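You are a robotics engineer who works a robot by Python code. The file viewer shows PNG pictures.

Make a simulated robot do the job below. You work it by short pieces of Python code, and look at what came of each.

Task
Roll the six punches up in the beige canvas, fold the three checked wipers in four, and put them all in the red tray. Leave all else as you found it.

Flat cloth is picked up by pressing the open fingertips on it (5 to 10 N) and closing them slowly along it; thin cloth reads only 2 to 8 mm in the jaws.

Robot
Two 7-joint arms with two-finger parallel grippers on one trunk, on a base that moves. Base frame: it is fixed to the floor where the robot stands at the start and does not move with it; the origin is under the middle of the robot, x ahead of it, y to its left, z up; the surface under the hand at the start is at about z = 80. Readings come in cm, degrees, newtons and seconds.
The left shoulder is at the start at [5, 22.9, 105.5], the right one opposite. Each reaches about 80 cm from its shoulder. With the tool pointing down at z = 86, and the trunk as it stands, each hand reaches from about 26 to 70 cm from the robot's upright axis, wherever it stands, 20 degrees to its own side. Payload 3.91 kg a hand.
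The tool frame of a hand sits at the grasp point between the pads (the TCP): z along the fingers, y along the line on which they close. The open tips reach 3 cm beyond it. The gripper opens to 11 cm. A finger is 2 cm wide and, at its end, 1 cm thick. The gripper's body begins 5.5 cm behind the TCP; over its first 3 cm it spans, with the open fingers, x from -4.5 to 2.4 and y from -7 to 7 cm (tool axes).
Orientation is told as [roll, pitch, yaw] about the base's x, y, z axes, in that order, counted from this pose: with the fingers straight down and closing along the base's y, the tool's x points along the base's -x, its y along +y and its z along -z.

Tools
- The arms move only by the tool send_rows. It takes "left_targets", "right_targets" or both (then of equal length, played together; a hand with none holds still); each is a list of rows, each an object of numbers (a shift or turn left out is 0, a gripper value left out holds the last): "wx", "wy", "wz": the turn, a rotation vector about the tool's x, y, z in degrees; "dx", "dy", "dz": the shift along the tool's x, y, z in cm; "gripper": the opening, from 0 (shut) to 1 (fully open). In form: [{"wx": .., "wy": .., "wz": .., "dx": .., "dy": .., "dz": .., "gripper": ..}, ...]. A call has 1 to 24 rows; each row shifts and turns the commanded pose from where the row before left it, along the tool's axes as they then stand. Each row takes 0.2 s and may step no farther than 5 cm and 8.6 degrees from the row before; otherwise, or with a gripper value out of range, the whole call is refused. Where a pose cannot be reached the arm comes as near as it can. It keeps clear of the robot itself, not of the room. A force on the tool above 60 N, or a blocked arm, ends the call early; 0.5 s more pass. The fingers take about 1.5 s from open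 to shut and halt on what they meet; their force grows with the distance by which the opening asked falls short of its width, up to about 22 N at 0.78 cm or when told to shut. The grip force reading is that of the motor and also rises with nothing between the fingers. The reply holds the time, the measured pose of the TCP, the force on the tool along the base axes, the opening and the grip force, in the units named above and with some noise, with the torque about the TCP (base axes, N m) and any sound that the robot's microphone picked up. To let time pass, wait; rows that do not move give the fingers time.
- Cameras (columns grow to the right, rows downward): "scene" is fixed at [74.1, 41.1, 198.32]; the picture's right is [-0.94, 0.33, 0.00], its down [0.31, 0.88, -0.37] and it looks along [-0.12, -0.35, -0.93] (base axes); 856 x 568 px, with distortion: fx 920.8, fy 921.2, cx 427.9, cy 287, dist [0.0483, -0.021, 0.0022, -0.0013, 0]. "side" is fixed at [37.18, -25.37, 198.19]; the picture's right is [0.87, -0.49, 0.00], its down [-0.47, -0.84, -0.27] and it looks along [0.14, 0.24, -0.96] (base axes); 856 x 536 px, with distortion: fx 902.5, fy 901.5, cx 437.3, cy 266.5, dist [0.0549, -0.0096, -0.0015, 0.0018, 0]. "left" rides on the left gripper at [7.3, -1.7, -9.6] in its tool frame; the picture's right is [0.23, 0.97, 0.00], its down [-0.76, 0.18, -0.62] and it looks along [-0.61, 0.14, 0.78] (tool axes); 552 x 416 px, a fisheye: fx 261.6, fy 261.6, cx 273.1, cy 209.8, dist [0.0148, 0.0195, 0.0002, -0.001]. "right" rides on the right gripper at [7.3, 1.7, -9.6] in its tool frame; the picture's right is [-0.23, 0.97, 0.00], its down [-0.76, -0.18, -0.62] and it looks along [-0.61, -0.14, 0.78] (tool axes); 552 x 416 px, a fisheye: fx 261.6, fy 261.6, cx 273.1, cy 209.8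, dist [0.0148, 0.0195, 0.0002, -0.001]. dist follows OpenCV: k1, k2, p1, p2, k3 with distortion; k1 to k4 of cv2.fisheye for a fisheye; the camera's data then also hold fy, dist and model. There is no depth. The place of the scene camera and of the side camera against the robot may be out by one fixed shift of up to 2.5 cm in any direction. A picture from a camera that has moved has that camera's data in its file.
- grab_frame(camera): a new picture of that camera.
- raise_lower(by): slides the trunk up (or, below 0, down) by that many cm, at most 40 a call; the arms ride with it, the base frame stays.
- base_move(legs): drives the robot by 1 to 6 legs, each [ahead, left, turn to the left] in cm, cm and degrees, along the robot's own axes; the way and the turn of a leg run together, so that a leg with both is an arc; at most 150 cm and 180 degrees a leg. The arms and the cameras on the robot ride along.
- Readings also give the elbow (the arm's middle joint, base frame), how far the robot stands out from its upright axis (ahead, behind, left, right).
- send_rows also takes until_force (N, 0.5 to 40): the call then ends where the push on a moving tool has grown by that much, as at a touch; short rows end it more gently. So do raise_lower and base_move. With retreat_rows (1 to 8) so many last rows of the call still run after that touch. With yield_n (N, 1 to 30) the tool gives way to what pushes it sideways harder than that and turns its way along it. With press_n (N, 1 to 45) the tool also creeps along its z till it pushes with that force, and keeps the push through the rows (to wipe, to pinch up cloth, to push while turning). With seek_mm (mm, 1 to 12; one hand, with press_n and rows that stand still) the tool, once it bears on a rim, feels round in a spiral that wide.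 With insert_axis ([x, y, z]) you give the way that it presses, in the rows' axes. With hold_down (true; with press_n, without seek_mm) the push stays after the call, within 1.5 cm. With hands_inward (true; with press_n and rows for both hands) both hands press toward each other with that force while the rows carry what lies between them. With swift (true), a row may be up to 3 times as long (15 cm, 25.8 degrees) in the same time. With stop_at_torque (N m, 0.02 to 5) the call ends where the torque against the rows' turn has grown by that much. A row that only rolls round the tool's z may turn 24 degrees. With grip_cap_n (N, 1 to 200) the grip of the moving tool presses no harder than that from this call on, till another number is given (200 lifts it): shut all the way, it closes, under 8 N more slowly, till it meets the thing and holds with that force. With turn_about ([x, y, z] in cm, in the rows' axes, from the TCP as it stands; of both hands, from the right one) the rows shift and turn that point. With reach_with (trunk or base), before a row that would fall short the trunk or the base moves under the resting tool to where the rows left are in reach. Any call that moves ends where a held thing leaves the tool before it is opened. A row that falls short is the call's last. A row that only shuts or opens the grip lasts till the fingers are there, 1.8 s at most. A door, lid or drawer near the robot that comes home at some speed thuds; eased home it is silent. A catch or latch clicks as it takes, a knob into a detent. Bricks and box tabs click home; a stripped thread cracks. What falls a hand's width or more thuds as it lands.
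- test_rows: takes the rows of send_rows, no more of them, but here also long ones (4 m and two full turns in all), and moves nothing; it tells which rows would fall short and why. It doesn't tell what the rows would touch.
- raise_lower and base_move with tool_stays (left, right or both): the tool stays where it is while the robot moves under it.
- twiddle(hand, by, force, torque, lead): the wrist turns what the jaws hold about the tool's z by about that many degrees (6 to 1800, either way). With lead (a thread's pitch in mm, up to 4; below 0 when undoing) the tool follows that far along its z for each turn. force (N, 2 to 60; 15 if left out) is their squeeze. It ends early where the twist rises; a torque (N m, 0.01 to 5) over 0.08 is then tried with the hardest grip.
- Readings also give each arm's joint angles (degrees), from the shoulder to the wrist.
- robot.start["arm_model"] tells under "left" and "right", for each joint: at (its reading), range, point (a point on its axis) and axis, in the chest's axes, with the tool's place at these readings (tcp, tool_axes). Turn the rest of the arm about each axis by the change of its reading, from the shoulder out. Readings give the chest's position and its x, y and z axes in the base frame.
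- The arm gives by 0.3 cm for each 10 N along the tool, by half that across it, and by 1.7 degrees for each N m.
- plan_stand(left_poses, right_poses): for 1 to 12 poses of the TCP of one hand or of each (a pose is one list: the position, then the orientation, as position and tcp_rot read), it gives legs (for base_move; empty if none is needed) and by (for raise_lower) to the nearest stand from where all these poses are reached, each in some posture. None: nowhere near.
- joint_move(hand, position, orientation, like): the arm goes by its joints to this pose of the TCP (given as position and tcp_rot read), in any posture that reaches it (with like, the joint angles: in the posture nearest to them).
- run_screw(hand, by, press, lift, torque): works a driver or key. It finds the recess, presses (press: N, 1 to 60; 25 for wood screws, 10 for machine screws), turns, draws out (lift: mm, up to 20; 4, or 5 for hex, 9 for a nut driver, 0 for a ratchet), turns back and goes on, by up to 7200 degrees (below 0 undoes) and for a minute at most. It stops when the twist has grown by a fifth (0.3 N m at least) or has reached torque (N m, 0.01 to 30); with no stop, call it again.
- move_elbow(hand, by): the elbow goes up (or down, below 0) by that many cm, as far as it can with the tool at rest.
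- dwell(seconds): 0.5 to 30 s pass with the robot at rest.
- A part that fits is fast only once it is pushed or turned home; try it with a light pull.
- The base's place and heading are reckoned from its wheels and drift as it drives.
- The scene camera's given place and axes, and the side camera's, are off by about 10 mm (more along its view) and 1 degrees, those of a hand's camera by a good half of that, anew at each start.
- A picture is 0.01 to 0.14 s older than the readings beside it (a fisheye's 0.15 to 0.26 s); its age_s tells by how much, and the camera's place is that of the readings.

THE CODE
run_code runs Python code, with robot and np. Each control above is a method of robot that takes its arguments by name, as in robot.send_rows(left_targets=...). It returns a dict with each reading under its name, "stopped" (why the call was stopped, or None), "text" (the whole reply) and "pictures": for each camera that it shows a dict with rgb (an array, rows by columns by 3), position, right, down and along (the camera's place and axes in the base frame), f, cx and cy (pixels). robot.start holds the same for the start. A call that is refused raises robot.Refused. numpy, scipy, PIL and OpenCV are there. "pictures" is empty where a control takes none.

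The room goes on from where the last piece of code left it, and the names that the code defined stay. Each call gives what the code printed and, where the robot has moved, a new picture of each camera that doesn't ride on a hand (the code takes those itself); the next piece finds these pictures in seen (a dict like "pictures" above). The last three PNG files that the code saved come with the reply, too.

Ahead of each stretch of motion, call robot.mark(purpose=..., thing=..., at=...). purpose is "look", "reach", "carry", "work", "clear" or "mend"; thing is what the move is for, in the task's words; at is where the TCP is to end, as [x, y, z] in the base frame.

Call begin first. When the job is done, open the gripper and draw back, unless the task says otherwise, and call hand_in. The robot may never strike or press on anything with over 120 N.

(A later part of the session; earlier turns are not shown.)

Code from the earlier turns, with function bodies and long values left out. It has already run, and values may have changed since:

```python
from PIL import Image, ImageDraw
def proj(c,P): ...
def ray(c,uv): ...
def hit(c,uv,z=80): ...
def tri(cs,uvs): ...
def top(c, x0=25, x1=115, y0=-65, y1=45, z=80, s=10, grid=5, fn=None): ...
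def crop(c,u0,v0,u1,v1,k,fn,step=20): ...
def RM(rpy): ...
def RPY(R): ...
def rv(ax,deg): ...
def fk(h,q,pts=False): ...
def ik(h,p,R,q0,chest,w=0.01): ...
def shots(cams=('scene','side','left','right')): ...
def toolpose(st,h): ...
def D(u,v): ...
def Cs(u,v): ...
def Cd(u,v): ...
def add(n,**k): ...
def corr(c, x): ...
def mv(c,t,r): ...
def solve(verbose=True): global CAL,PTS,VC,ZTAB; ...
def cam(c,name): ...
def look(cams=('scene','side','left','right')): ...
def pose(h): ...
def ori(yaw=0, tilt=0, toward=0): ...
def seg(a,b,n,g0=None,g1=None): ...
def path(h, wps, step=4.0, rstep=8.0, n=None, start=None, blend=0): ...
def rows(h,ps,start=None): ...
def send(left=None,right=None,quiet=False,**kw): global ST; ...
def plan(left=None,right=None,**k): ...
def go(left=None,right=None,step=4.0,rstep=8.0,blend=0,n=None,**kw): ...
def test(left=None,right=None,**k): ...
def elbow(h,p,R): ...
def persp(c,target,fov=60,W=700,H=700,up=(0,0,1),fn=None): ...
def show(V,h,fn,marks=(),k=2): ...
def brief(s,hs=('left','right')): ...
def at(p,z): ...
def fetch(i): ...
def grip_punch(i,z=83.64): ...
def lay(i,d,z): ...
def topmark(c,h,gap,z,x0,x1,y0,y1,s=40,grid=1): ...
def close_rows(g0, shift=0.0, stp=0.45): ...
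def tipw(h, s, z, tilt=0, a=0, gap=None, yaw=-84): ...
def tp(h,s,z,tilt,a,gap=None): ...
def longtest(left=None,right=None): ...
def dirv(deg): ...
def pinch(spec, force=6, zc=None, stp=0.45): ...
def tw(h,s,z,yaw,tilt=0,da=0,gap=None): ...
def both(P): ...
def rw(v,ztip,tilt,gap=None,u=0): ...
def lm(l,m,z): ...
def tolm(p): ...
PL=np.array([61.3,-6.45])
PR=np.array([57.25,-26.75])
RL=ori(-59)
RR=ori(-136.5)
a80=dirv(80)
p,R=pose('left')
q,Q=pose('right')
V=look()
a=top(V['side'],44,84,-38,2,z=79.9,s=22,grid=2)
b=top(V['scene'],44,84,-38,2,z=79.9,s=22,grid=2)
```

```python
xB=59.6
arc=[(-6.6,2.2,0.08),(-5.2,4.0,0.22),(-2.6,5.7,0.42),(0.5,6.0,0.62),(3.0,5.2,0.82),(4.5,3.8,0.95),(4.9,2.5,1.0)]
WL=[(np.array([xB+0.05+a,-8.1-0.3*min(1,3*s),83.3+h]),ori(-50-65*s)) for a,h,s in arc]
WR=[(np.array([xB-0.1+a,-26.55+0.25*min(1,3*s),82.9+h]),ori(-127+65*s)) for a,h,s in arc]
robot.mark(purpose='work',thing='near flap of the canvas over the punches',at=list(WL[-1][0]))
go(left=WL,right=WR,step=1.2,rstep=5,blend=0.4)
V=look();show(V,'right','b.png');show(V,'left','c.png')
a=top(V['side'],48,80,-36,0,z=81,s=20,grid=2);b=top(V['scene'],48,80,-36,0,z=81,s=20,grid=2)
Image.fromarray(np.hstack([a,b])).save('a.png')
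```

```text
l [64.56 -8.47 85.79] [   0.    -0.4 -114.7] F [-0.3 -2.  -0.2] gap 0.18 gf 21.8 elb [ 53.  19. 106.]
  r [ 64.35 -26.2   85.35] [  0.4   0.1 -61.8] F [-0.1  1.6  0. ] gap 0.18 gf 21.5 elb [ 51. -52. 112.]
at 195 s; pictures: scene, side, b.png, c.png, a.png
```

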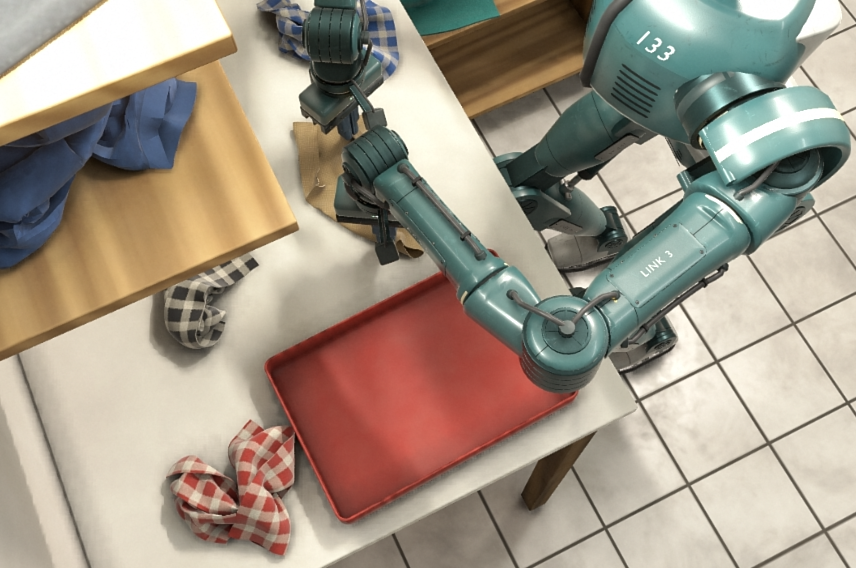

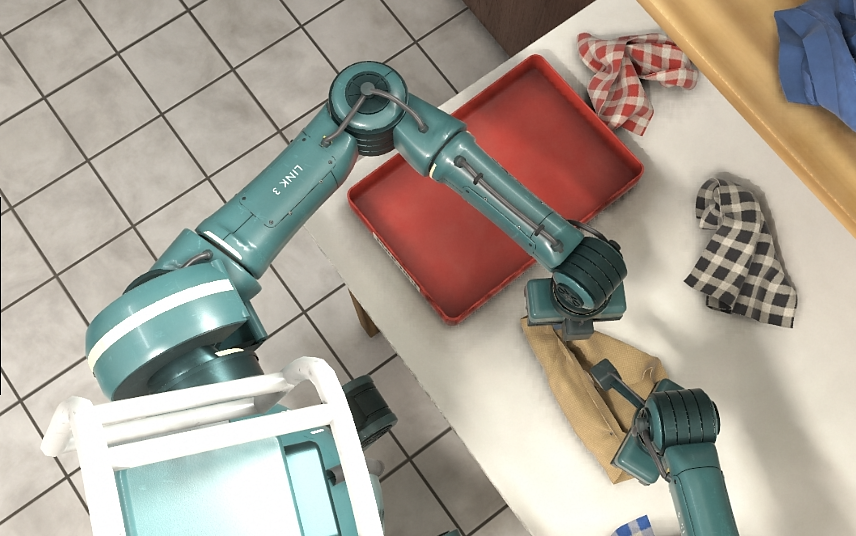

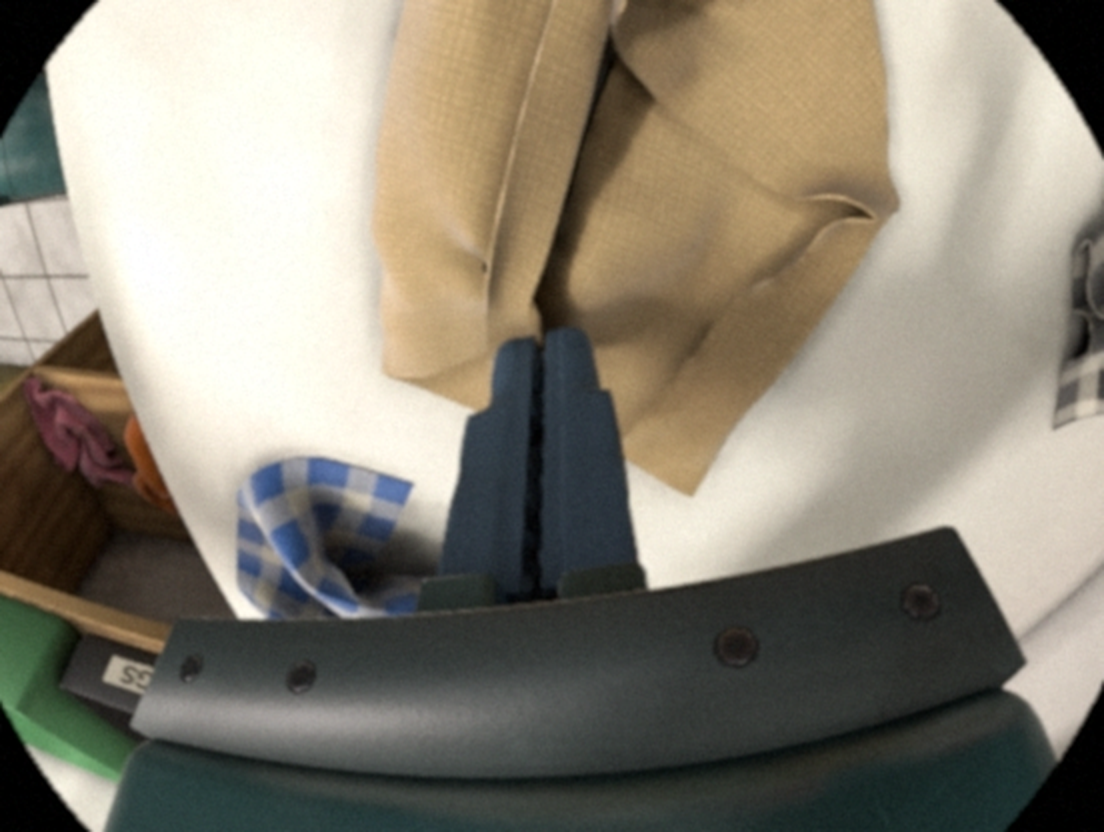

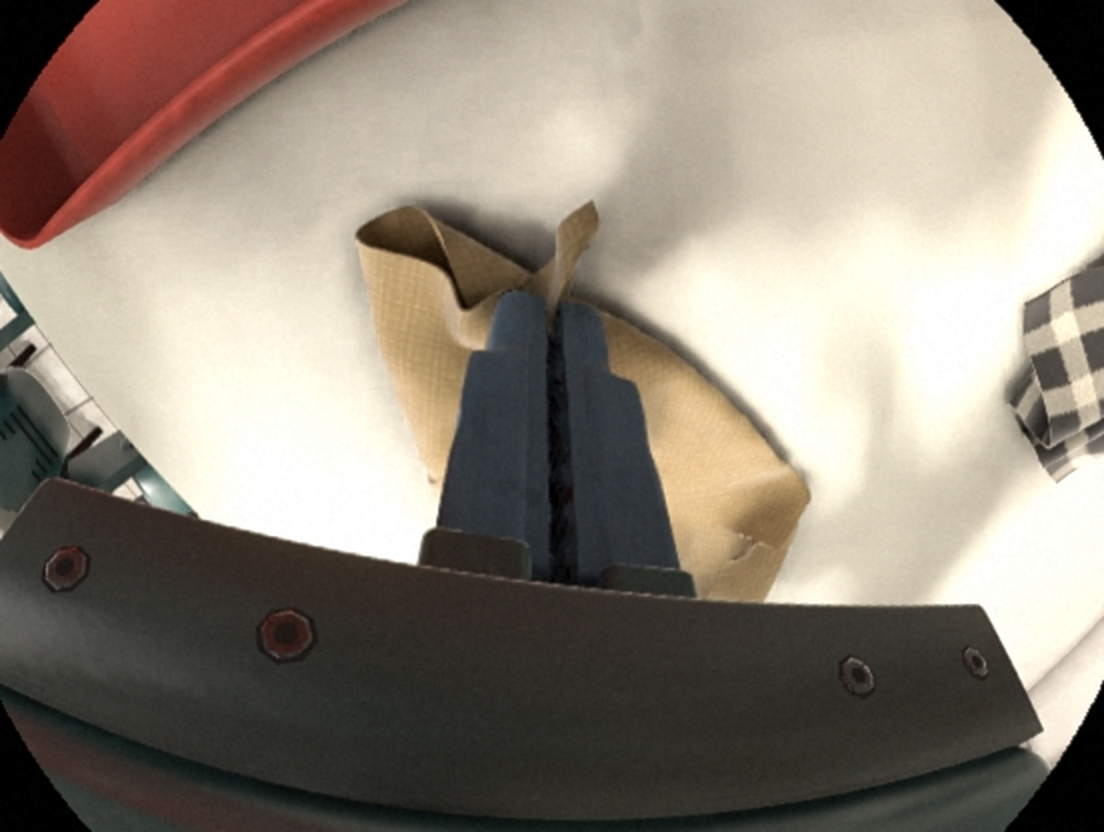

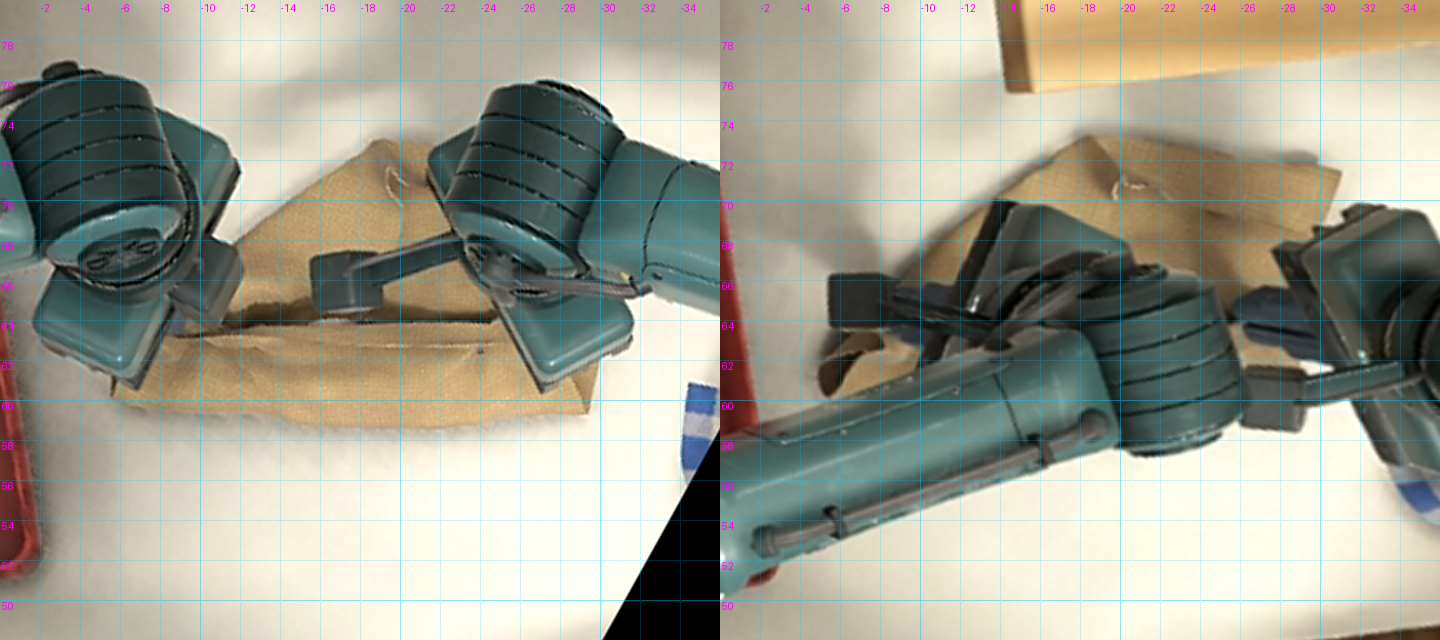

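```python
p,R=pose('left');q,Q=pose('right')
go(left=[(p+[0.55,-0.4,-0.9],ori(-120))],right=[(q+[0.6,0.4,-0.9],ori(-57))],step=0.5,until_force=3)
robot.mark(purpose='clear',thing='canvas',at=[65,-4,90])
send(left=[{'gripper':2.4/11},{}],right=[{'gripper':2.4/11},{}],quiet=True)
p,R=pose('left');q,Q=pose('right')
go(left=[(p+[0.3,0,3.0],R),(p+[1.5,1.5,5],R)],right=[(q+[0.3,0,3.0],Q),(np.array([67.5,-31,89]),ori(-75))],step=2,blend=0.5)
V=look();show(V,'right','b.png');show(V,'left','c.png')
a=top(V['side'],48,80,-36,0,z=80.3,s=20,grid=2);b=top(V['scene'],48,80,-36,0,z=80.3,s=20,grid=2)
Image.fromarray(np.hstack([a,b])).save('a.png')
```

```text
l [65.07 -8.79 84.95] [  -0.1    0.  -120. ] F [-0.2 -1.   0.2] gap 0.18 gf 22.0 elb [ 53.  19. 105.]
  r [ 64.95 -25.87  84.54] [ -0.1   0.  -57.2] F [-0.1  0.4  0.9] gap 0.18 gf 22.0 elb [ 51. -51. 111.]
  l [66.55 -7.29 89.97] [  -0.1    0.2 -120.1] F [-0.2 -0.2 -0.1] gap 2.41 gf 0.0 elb [ 53.  19. 108.]
  r [ 67.49 -30.93  89.09] [  0.    0.  -74.9] F [-0.2  0.   0. ] gap 2.37 gf 0.1 elb [ 49. -54. 113.]
at 198 s; pictures: scene, side, b.png, c.png, a.png
```

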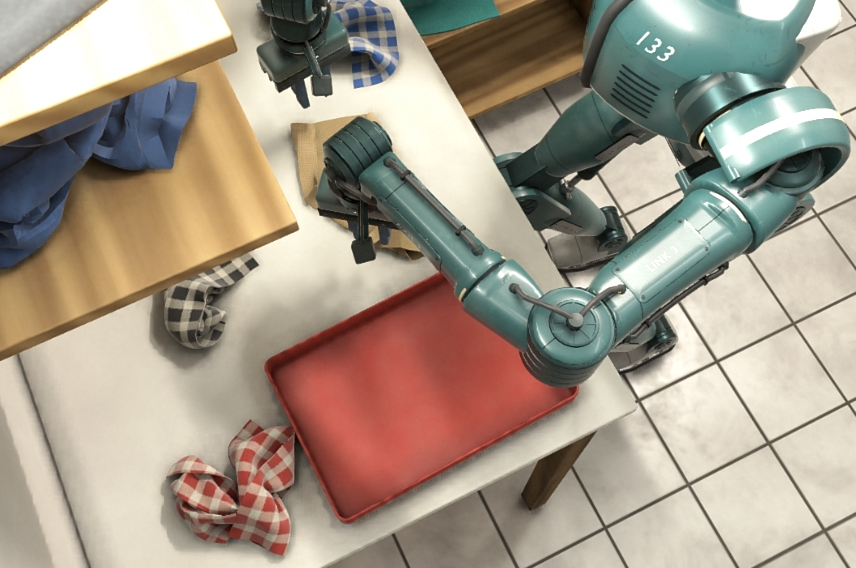

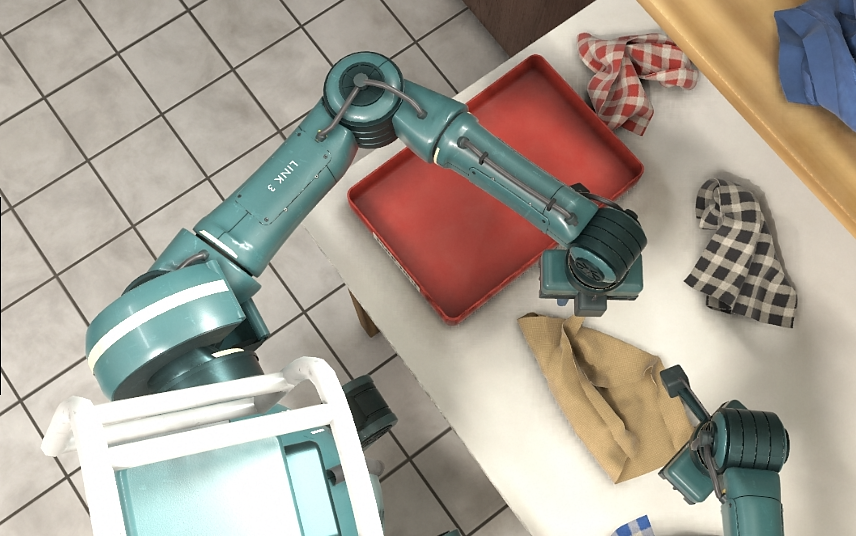

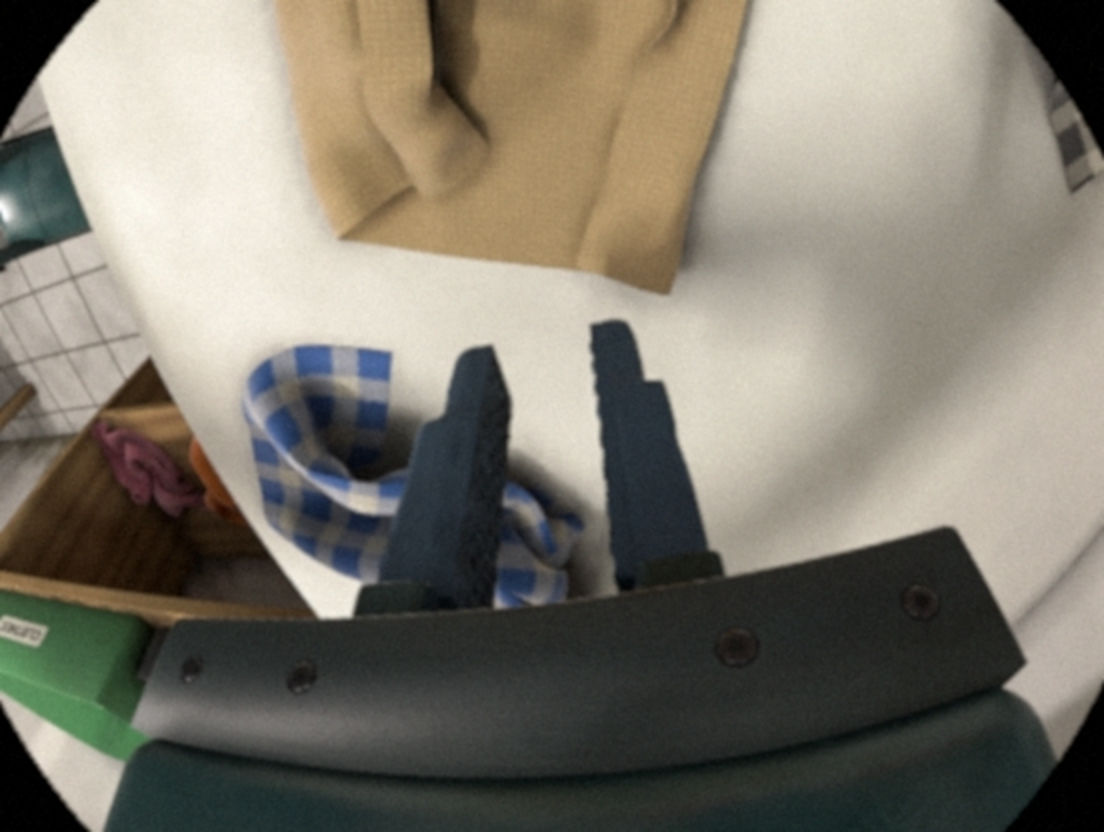

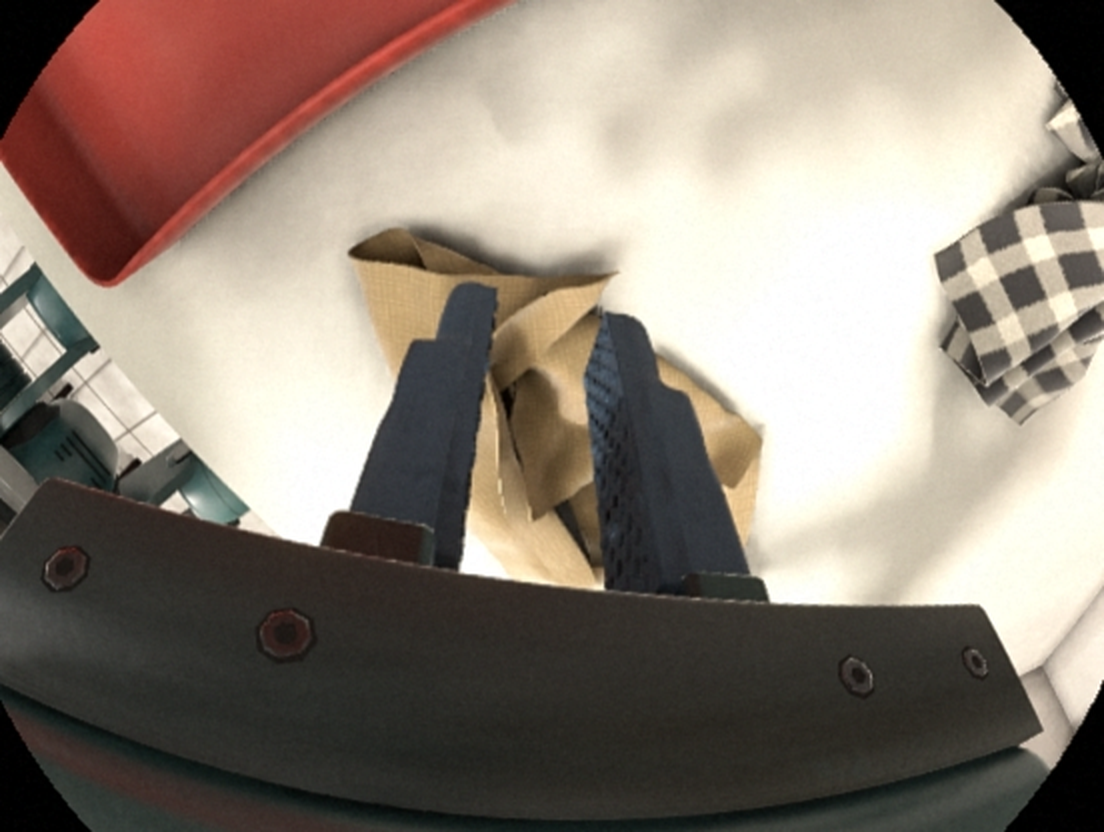

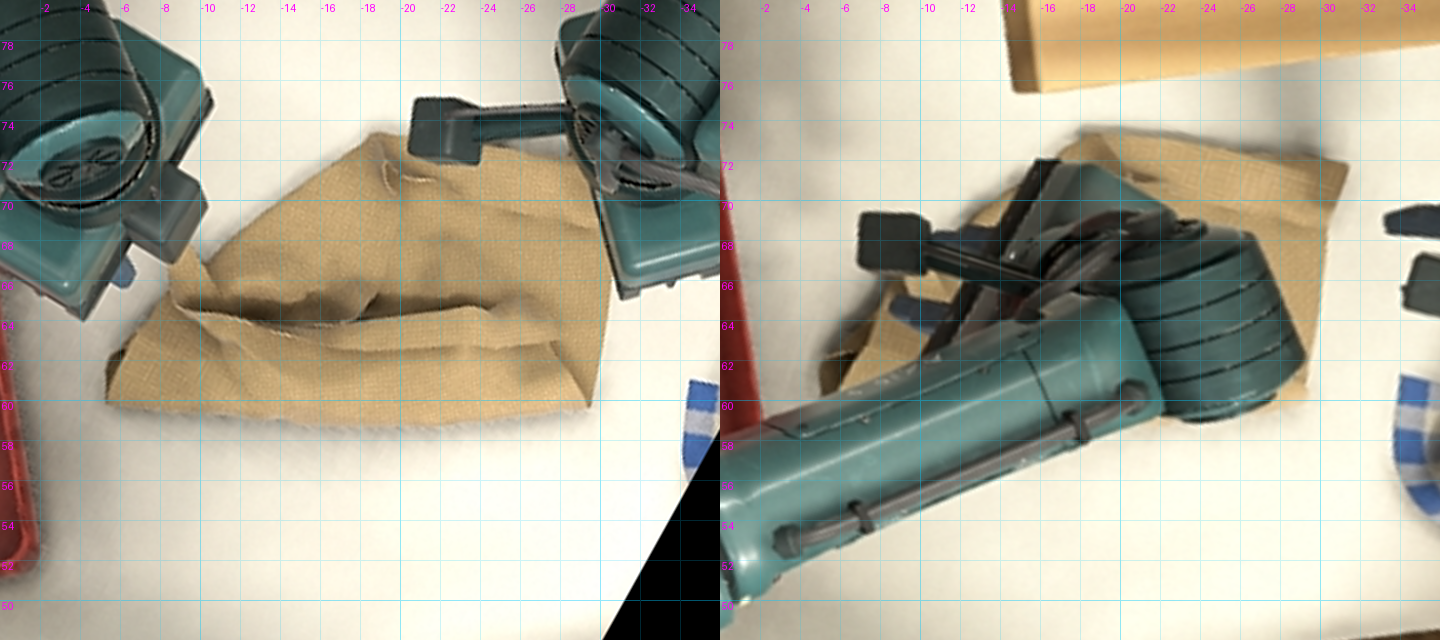

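```python
V=look()
def avg(name,n=6):
    cs=[look([name])[name] for _ in range(n)];c=dict(cs[-1]);c['rgb']=np.mean([x['rgb'].astype(np.float32) for x in cs],0).round().astype(np.uint8);return c
S=avg('side')
a=top(S,56,78,-34,-2,z=80.3,s=36,grid=2);Image.fromarray(a).save('a.png')
L=avg('left');crop(L,160,100,400,300,5,'b.png')
Rr=avg('right');crop(Rr,120,0,400,170,4,'c.png')
```

```text
at 198 s; pictures: a.png, b.png, c.png
```

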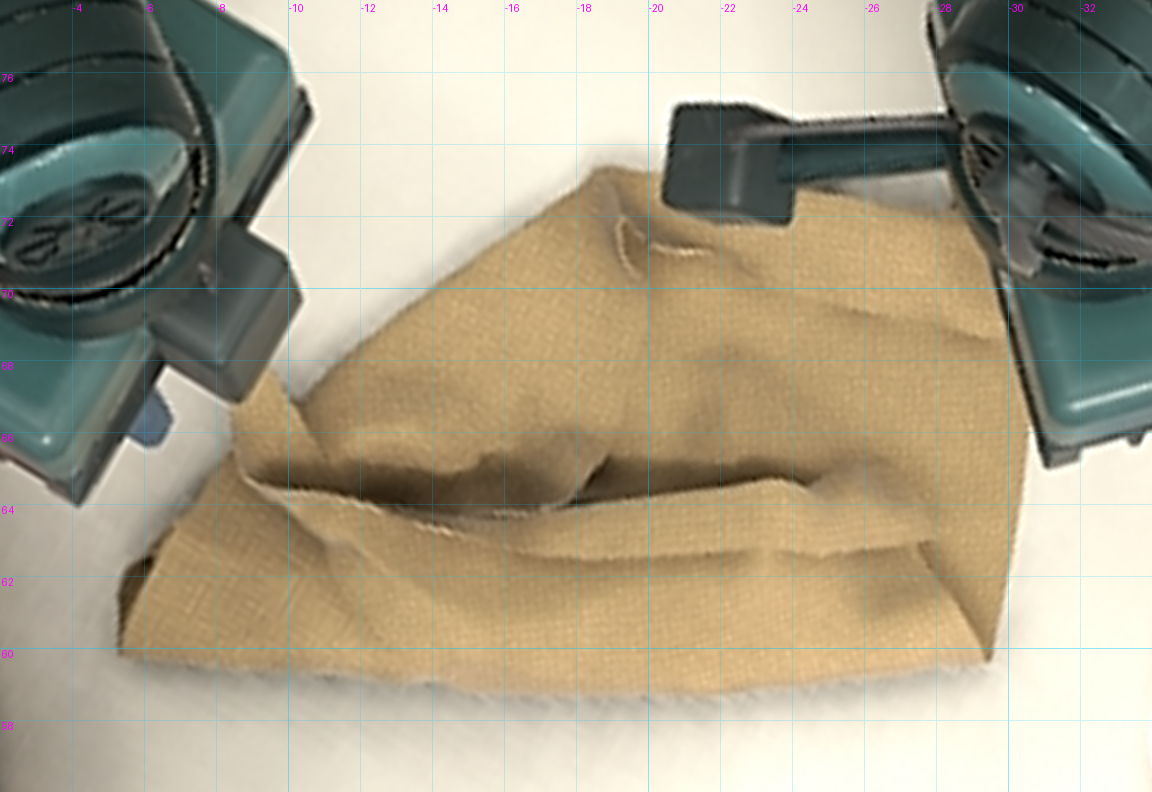

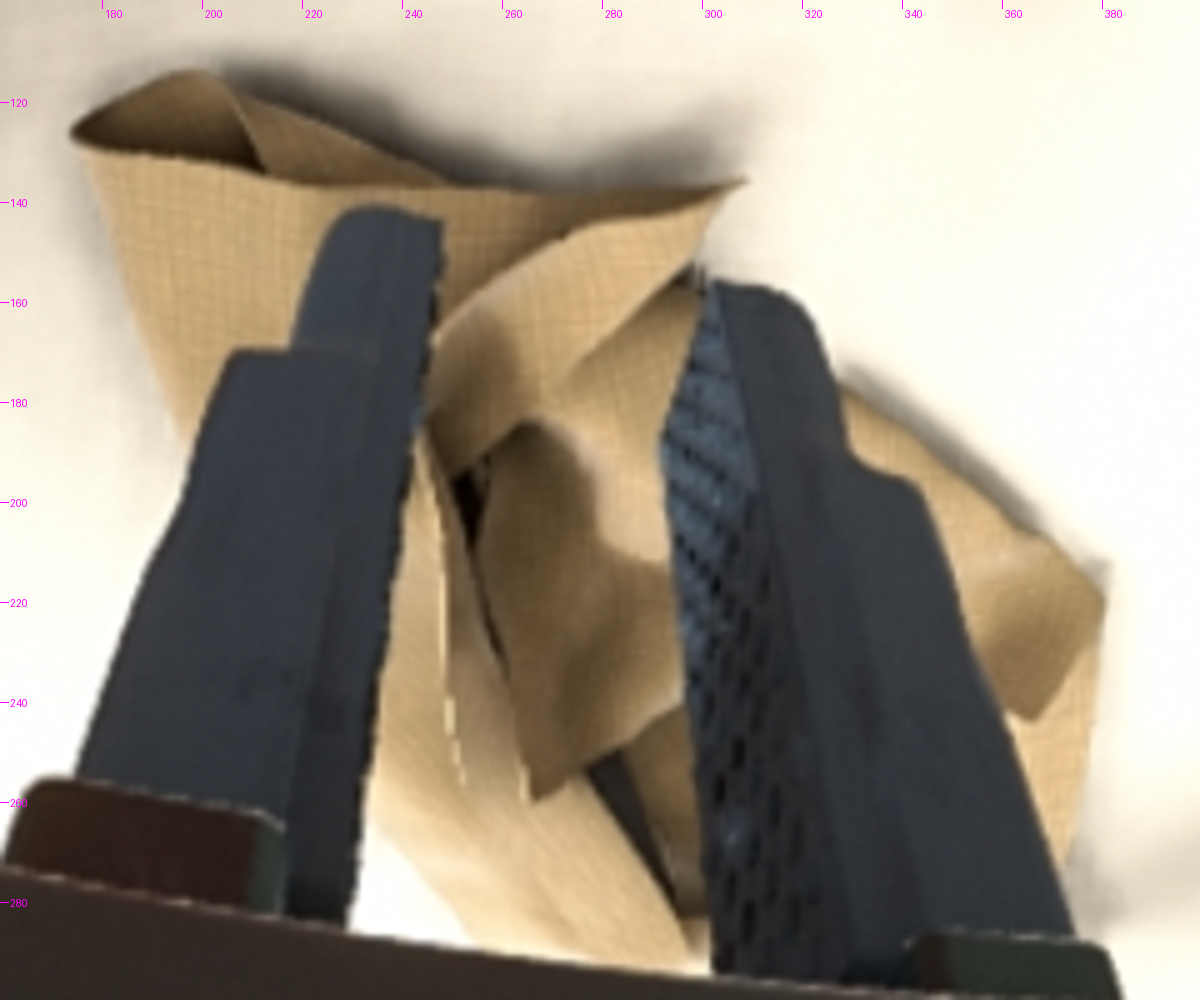

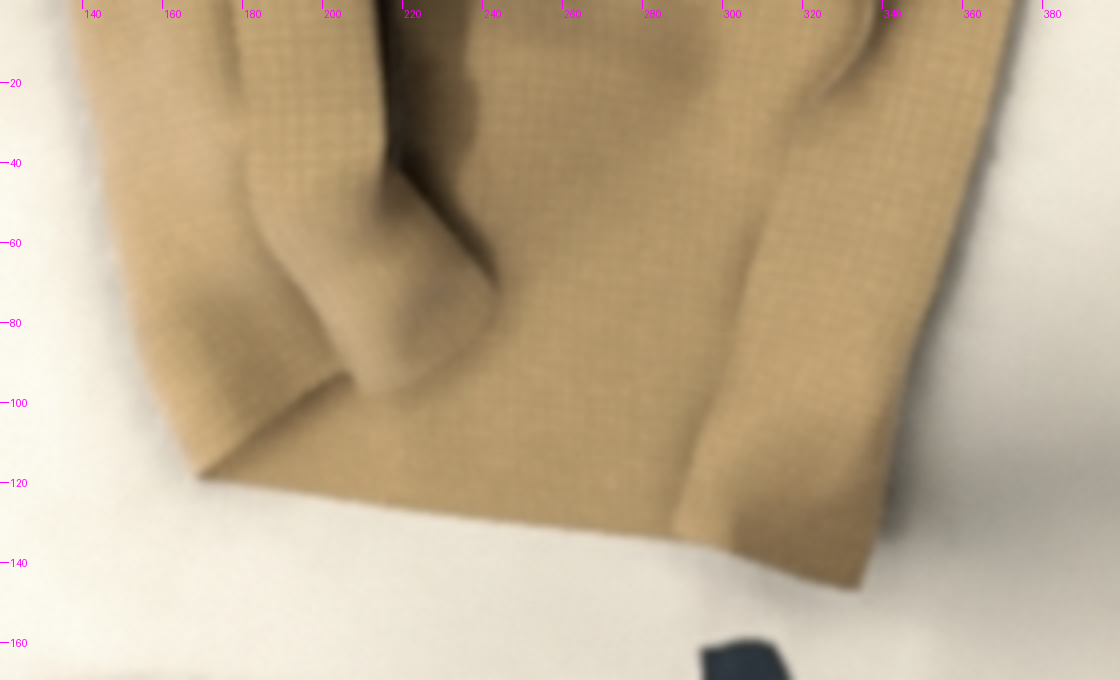

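```python
def tcp_for(xy,R,h,hand,off):
    # TCP such that the tool point 'off' is at xy, h above the one-layer cloth level
    z0={'left':83.3,'right':82.9}[hand]-3
    return np.array([xy[0],xy[1],z0+h])-R@np.array(off,float)
RS=ori(-137,12,43);S0=np.array([65.75,-17.3])
robot.mark(purpose='mend',thing='folded-over far left corner of the canvas',at=list(tcp_for(S0,RS,0.1,'left',[-1,0,3])))
go(left=[(np.array([67,-11,89.0]),ori(-128,5,43),0.0),(tcp_for(S0+[0.6,0.4],RS,3.0,'left',[-1,0,3]),RS,0.0)],
   right=[(np.array([68,-39,89.5]),ori(-100),0.0)],step=2.2,blend=0.6)
V=look();show(V,'left','c.png',marks=[at(S0,79.7),at(S0+13.7*dirv(43)[:2],79.7)])
a=top(V['left'],56,82,-30,0,z=79.9,s=30,grid=2);Image.fromarray(a).save('a.png')
```

```text
l [ 66.67 -16.67  86.44] [   0.    12.  -137.2] F [-0.7  0.4  0.1] gap 0.0 gf 18.1 elb [ 55.   9. 108.]
  r [ 68.06 -39.    89.48] [  -0.1    0.1 -100. ] F [0.  0.1 0. ] gap 0.0 gf 17.7 elb [ 46. -58. 113.]
at 200 s; pictures: scene, side, c.png, a.png
```

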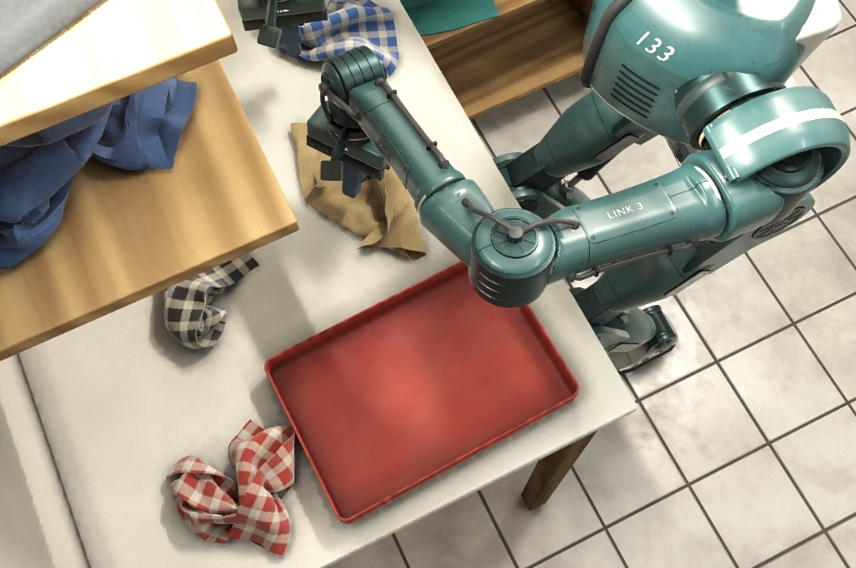

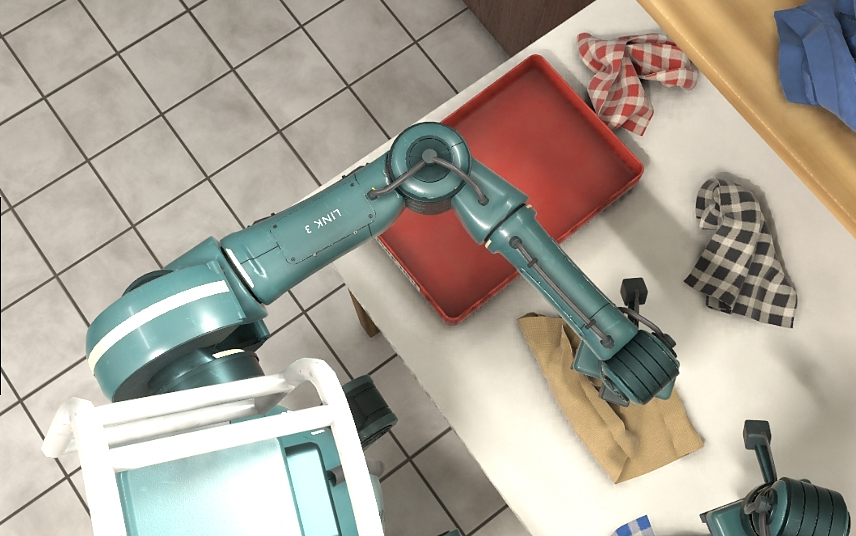

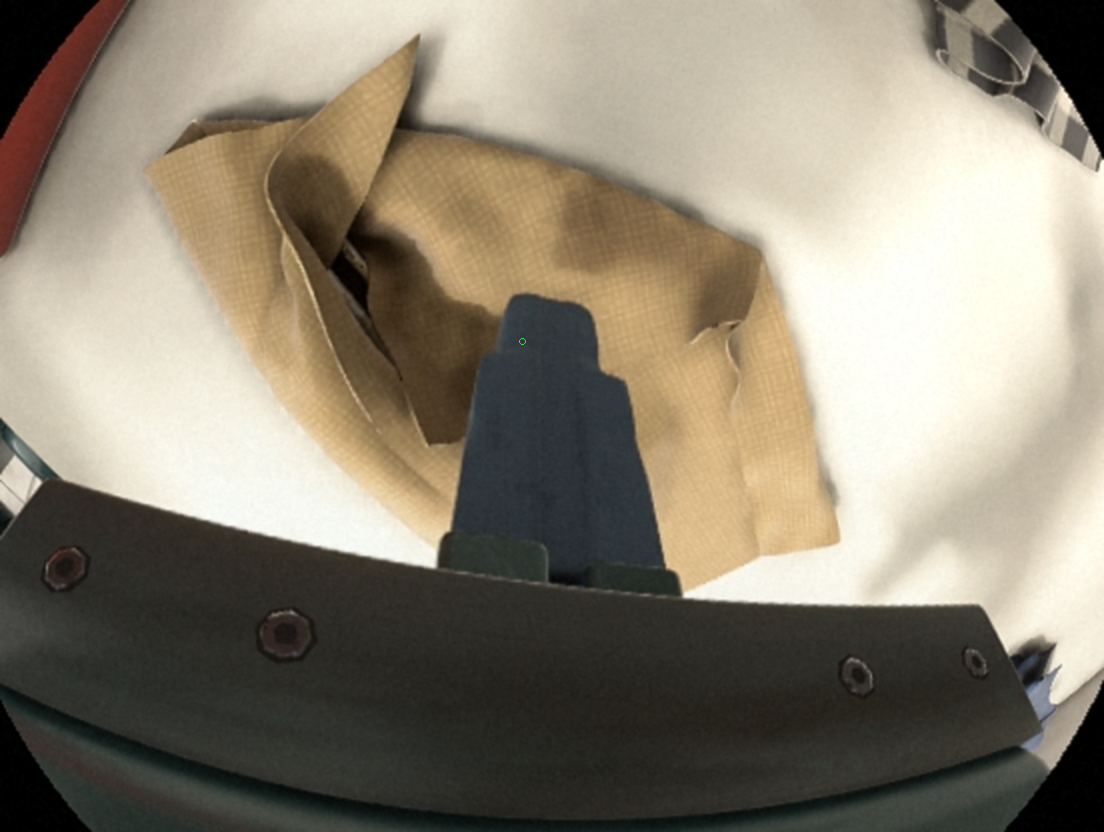

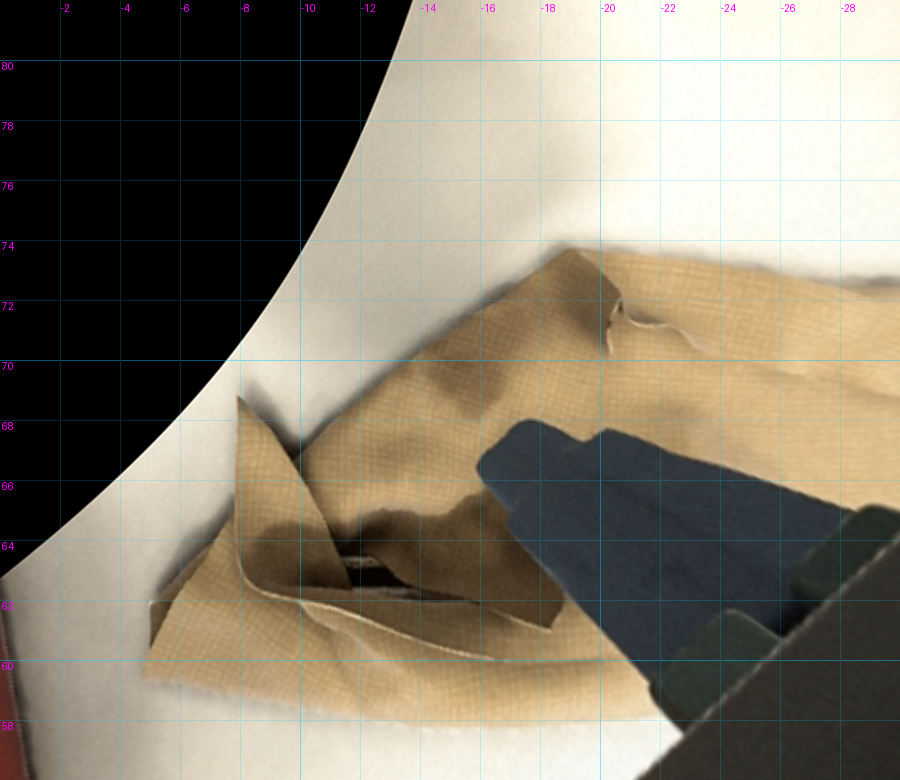

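```python
def stroke(h,vec,force=2.2,step=0.8):
    p,R=pose(h);d=R.T@np.array([vec[0],vec[1],0]);n=int(np.ceil(np.linalg.norm(d)/step))
    return send(**{h:[{'dx':float(d[0]/n),'dy':float(d[1]/n),'dz':float(d[2]/n)}]*n},press_n=force)
go(left=[(tcp_for(S0+[0.15,0.1],RS,1.2,'left',[-1,0,3]),RS),(tcp_for(S0-[0.1,0.0],RS,0.05,'left',[-1,0,3]),RS)],step=0.6,until_force=2)
send(left=[{}]*2,press_n=2.2)
stroke('left',9*dirv(43)[:2])
V=look();show(V,'left','c.png')
a=top(V['side'],56,82,-34,0,z=79.9,s=22,grid=2);b=top(V['scene'],56,82,-34,0,z=79.9,s=22,grid=2)
Image.fromarray(np.hstack([a,b])).save('a.png')
```

```text
l [ 65.91 -17.09  83.55] [   0.1   11.9 -137.2] F [ 0.2 -0.1  0.9] gap 0.0 gf 17.7 elb [ 55.   9. 106.]
  ! stopped in row 6 (left hand): the force on the tool changed by as much as was asked; the commanded pose now lies on the row's line, as far along as the tool got ["stopped in row 6 (left hand): the force on the tool changed by as much as was asked; the commanded pose now lies on the row's line, as far along as the tool got"]
  l [ 65.94 -17.05  83.53] [   0.2   11.9 -137.2] F [-0.2 -0.3  2.5] gap 0.0 gf 17.2 elb [ 55.   9. 106.]
  l [ 72.45 -10.96  83.53] [  -0.1   12.1 -136.8] F [-0.6 -0.9  1.8] gap 0.0 gf 17.3 elb [ 55.  12. 106.]
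at 206 s; pictures: scene, side, c.png, a.png
```

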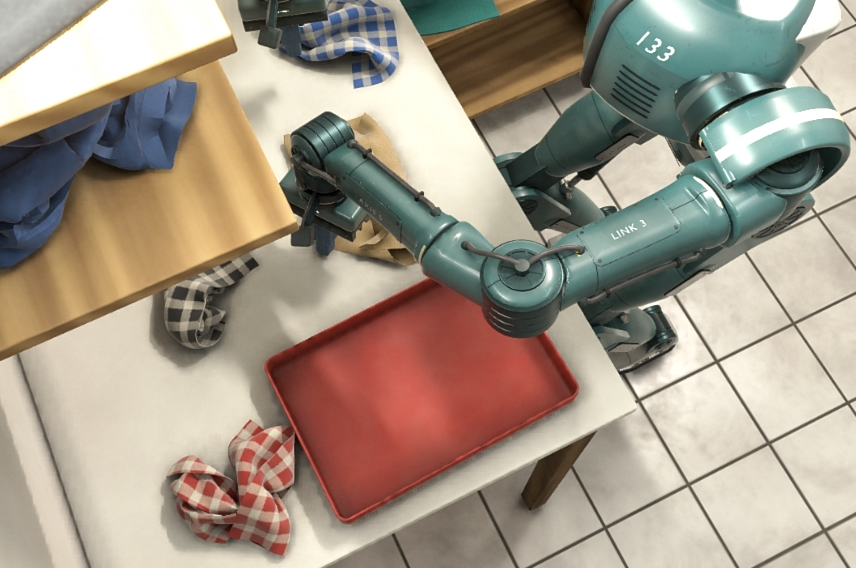

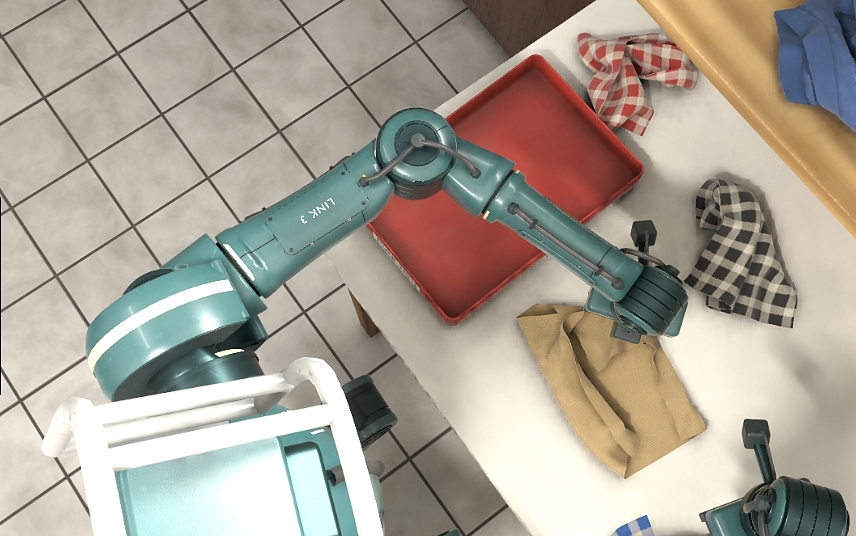

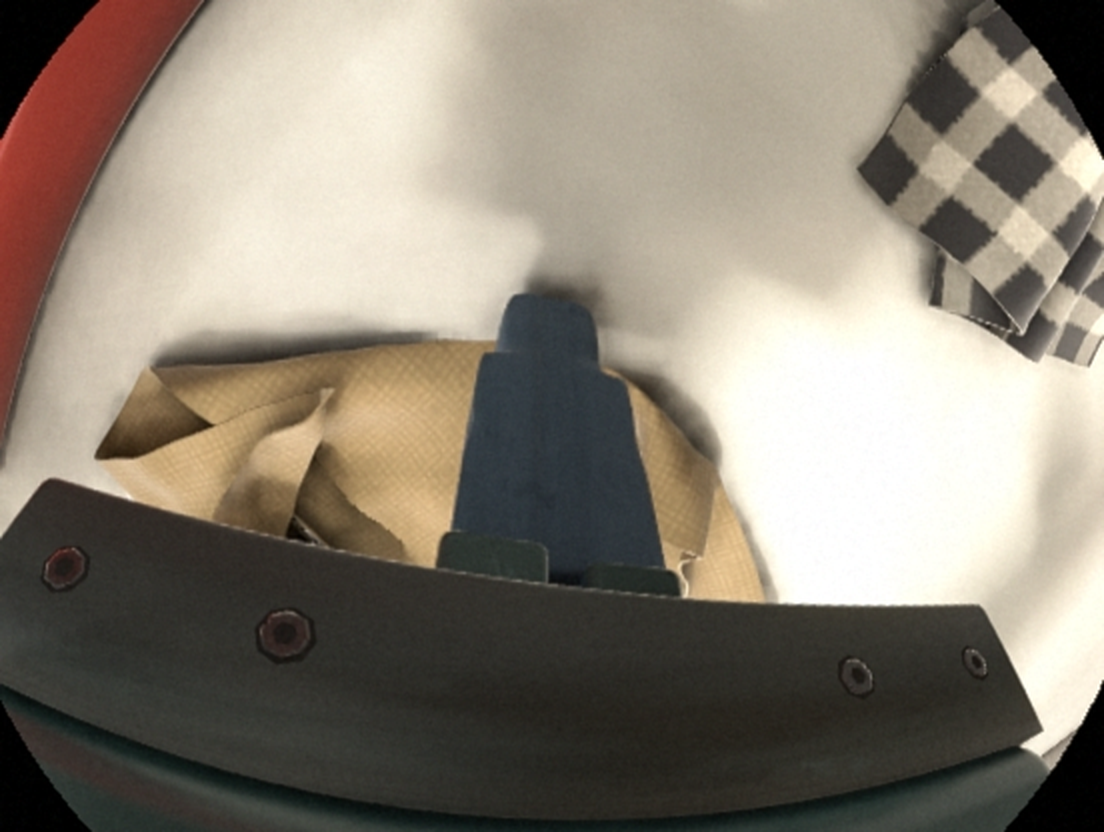

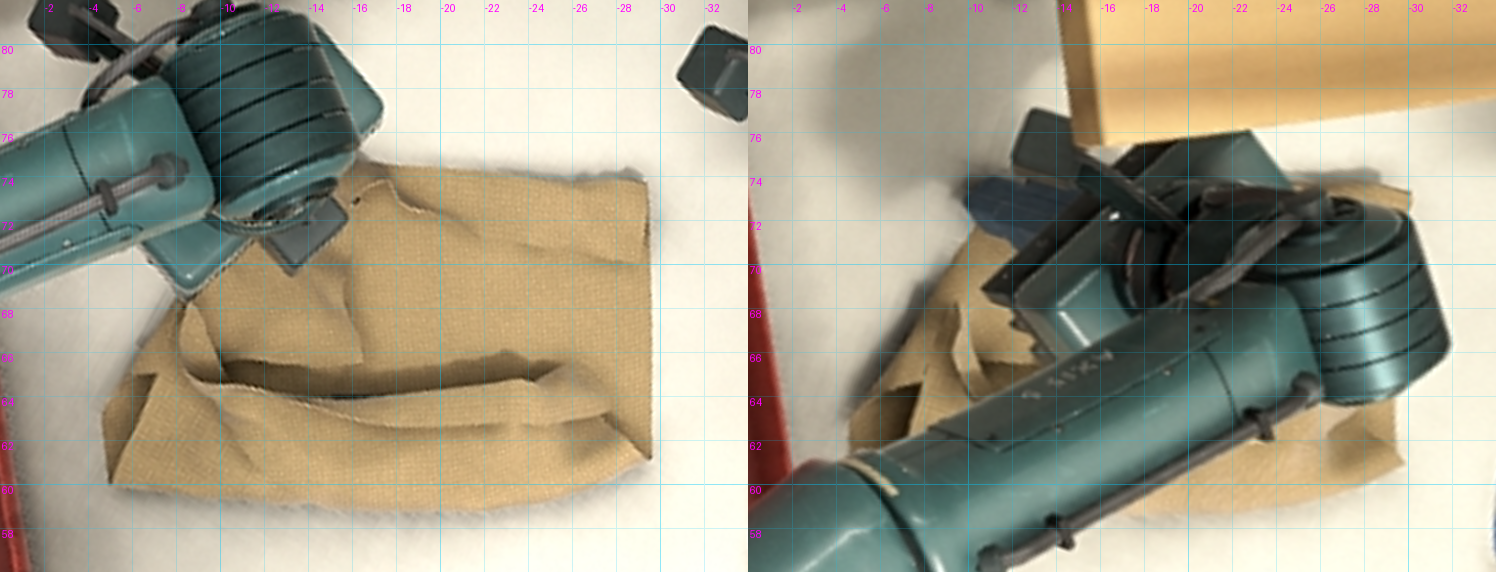

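```python
T=np.array([65.95,-16.4]);u50=dirv(50)[:2]
PL=T+(2.0+1.6)*u50;RL=ori(-40)
PR=np.array([73.0,-27.9]);RR=ori(-91)
robot.mark(purpose='reach',thing='far corners of the canvas',at=[PL[0],PL[1],83.4])
p,R=pose('left')
WL=[(p+[0,0,2.5],R,3.2),(at([70.5,-11.8],87.2),ori(-90),3.2),(at(PL,85.6),RL,3.2)]
WR=[(at([70.5,-35],89),ori(-96),2.9),(at(PR+[0,-1.5],87.5),RR,2.9),(at(PR,85.3),RR,2.9)]
test(left=WL,right=WR,step=2.5,blend=0.5)
```

```text
14 every row is in reach
at 206 s; pictures: scene, side
```

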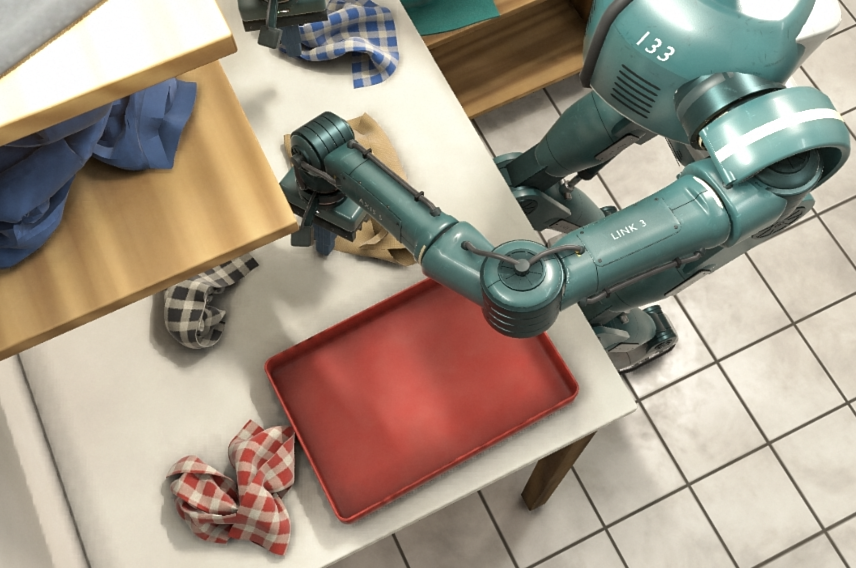

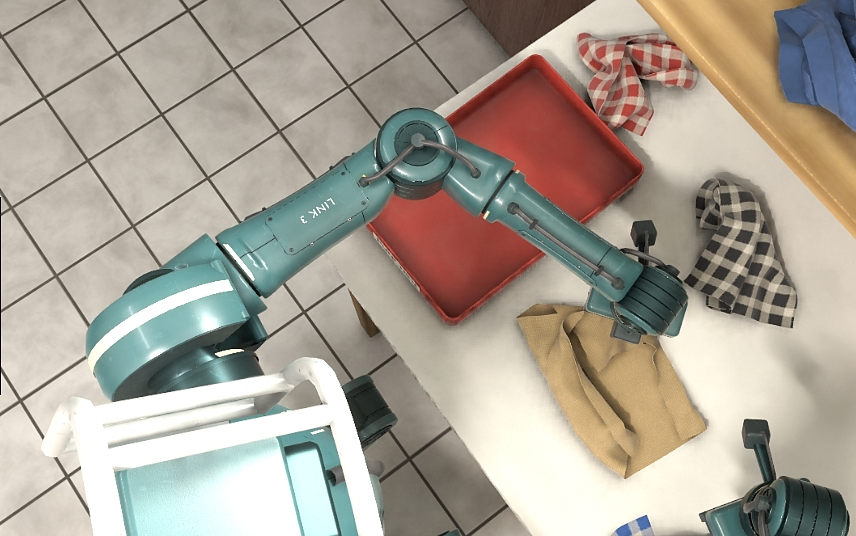

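```python
go(left=WL,right=WR,step=2.5,blend=0.5)
V=look();show(V,'left','b.png');show(V,'right','c.png')
a=topmark(V['left'],'left',3.2,79.8,60,78,-22,-4,s=36,grid=2)
b=topmark(V['right'],'right',2.9,79.8,62,80,-36,-18,s=36,grid=2)
Image.fromarray(np.hstack([a,b])).save('a.png')
```

```text
l [ 68.31 -13.64  85.58] [  0.2  -0.1 -40.1] F [-0.1 -0.1 -0.1] gap 3.18 gf 0.0 elb [ 55.  13. 105.]
  r [ 73.   -27.86  85.24] [ -0.1  -0.1 -91. ] F [0.  0.1 0. ] gap 2.89 gf 0.1 elb [ 53. -49. 111.]
at 209 s; pictures: scene, side, b.png, c.png, a.png
```

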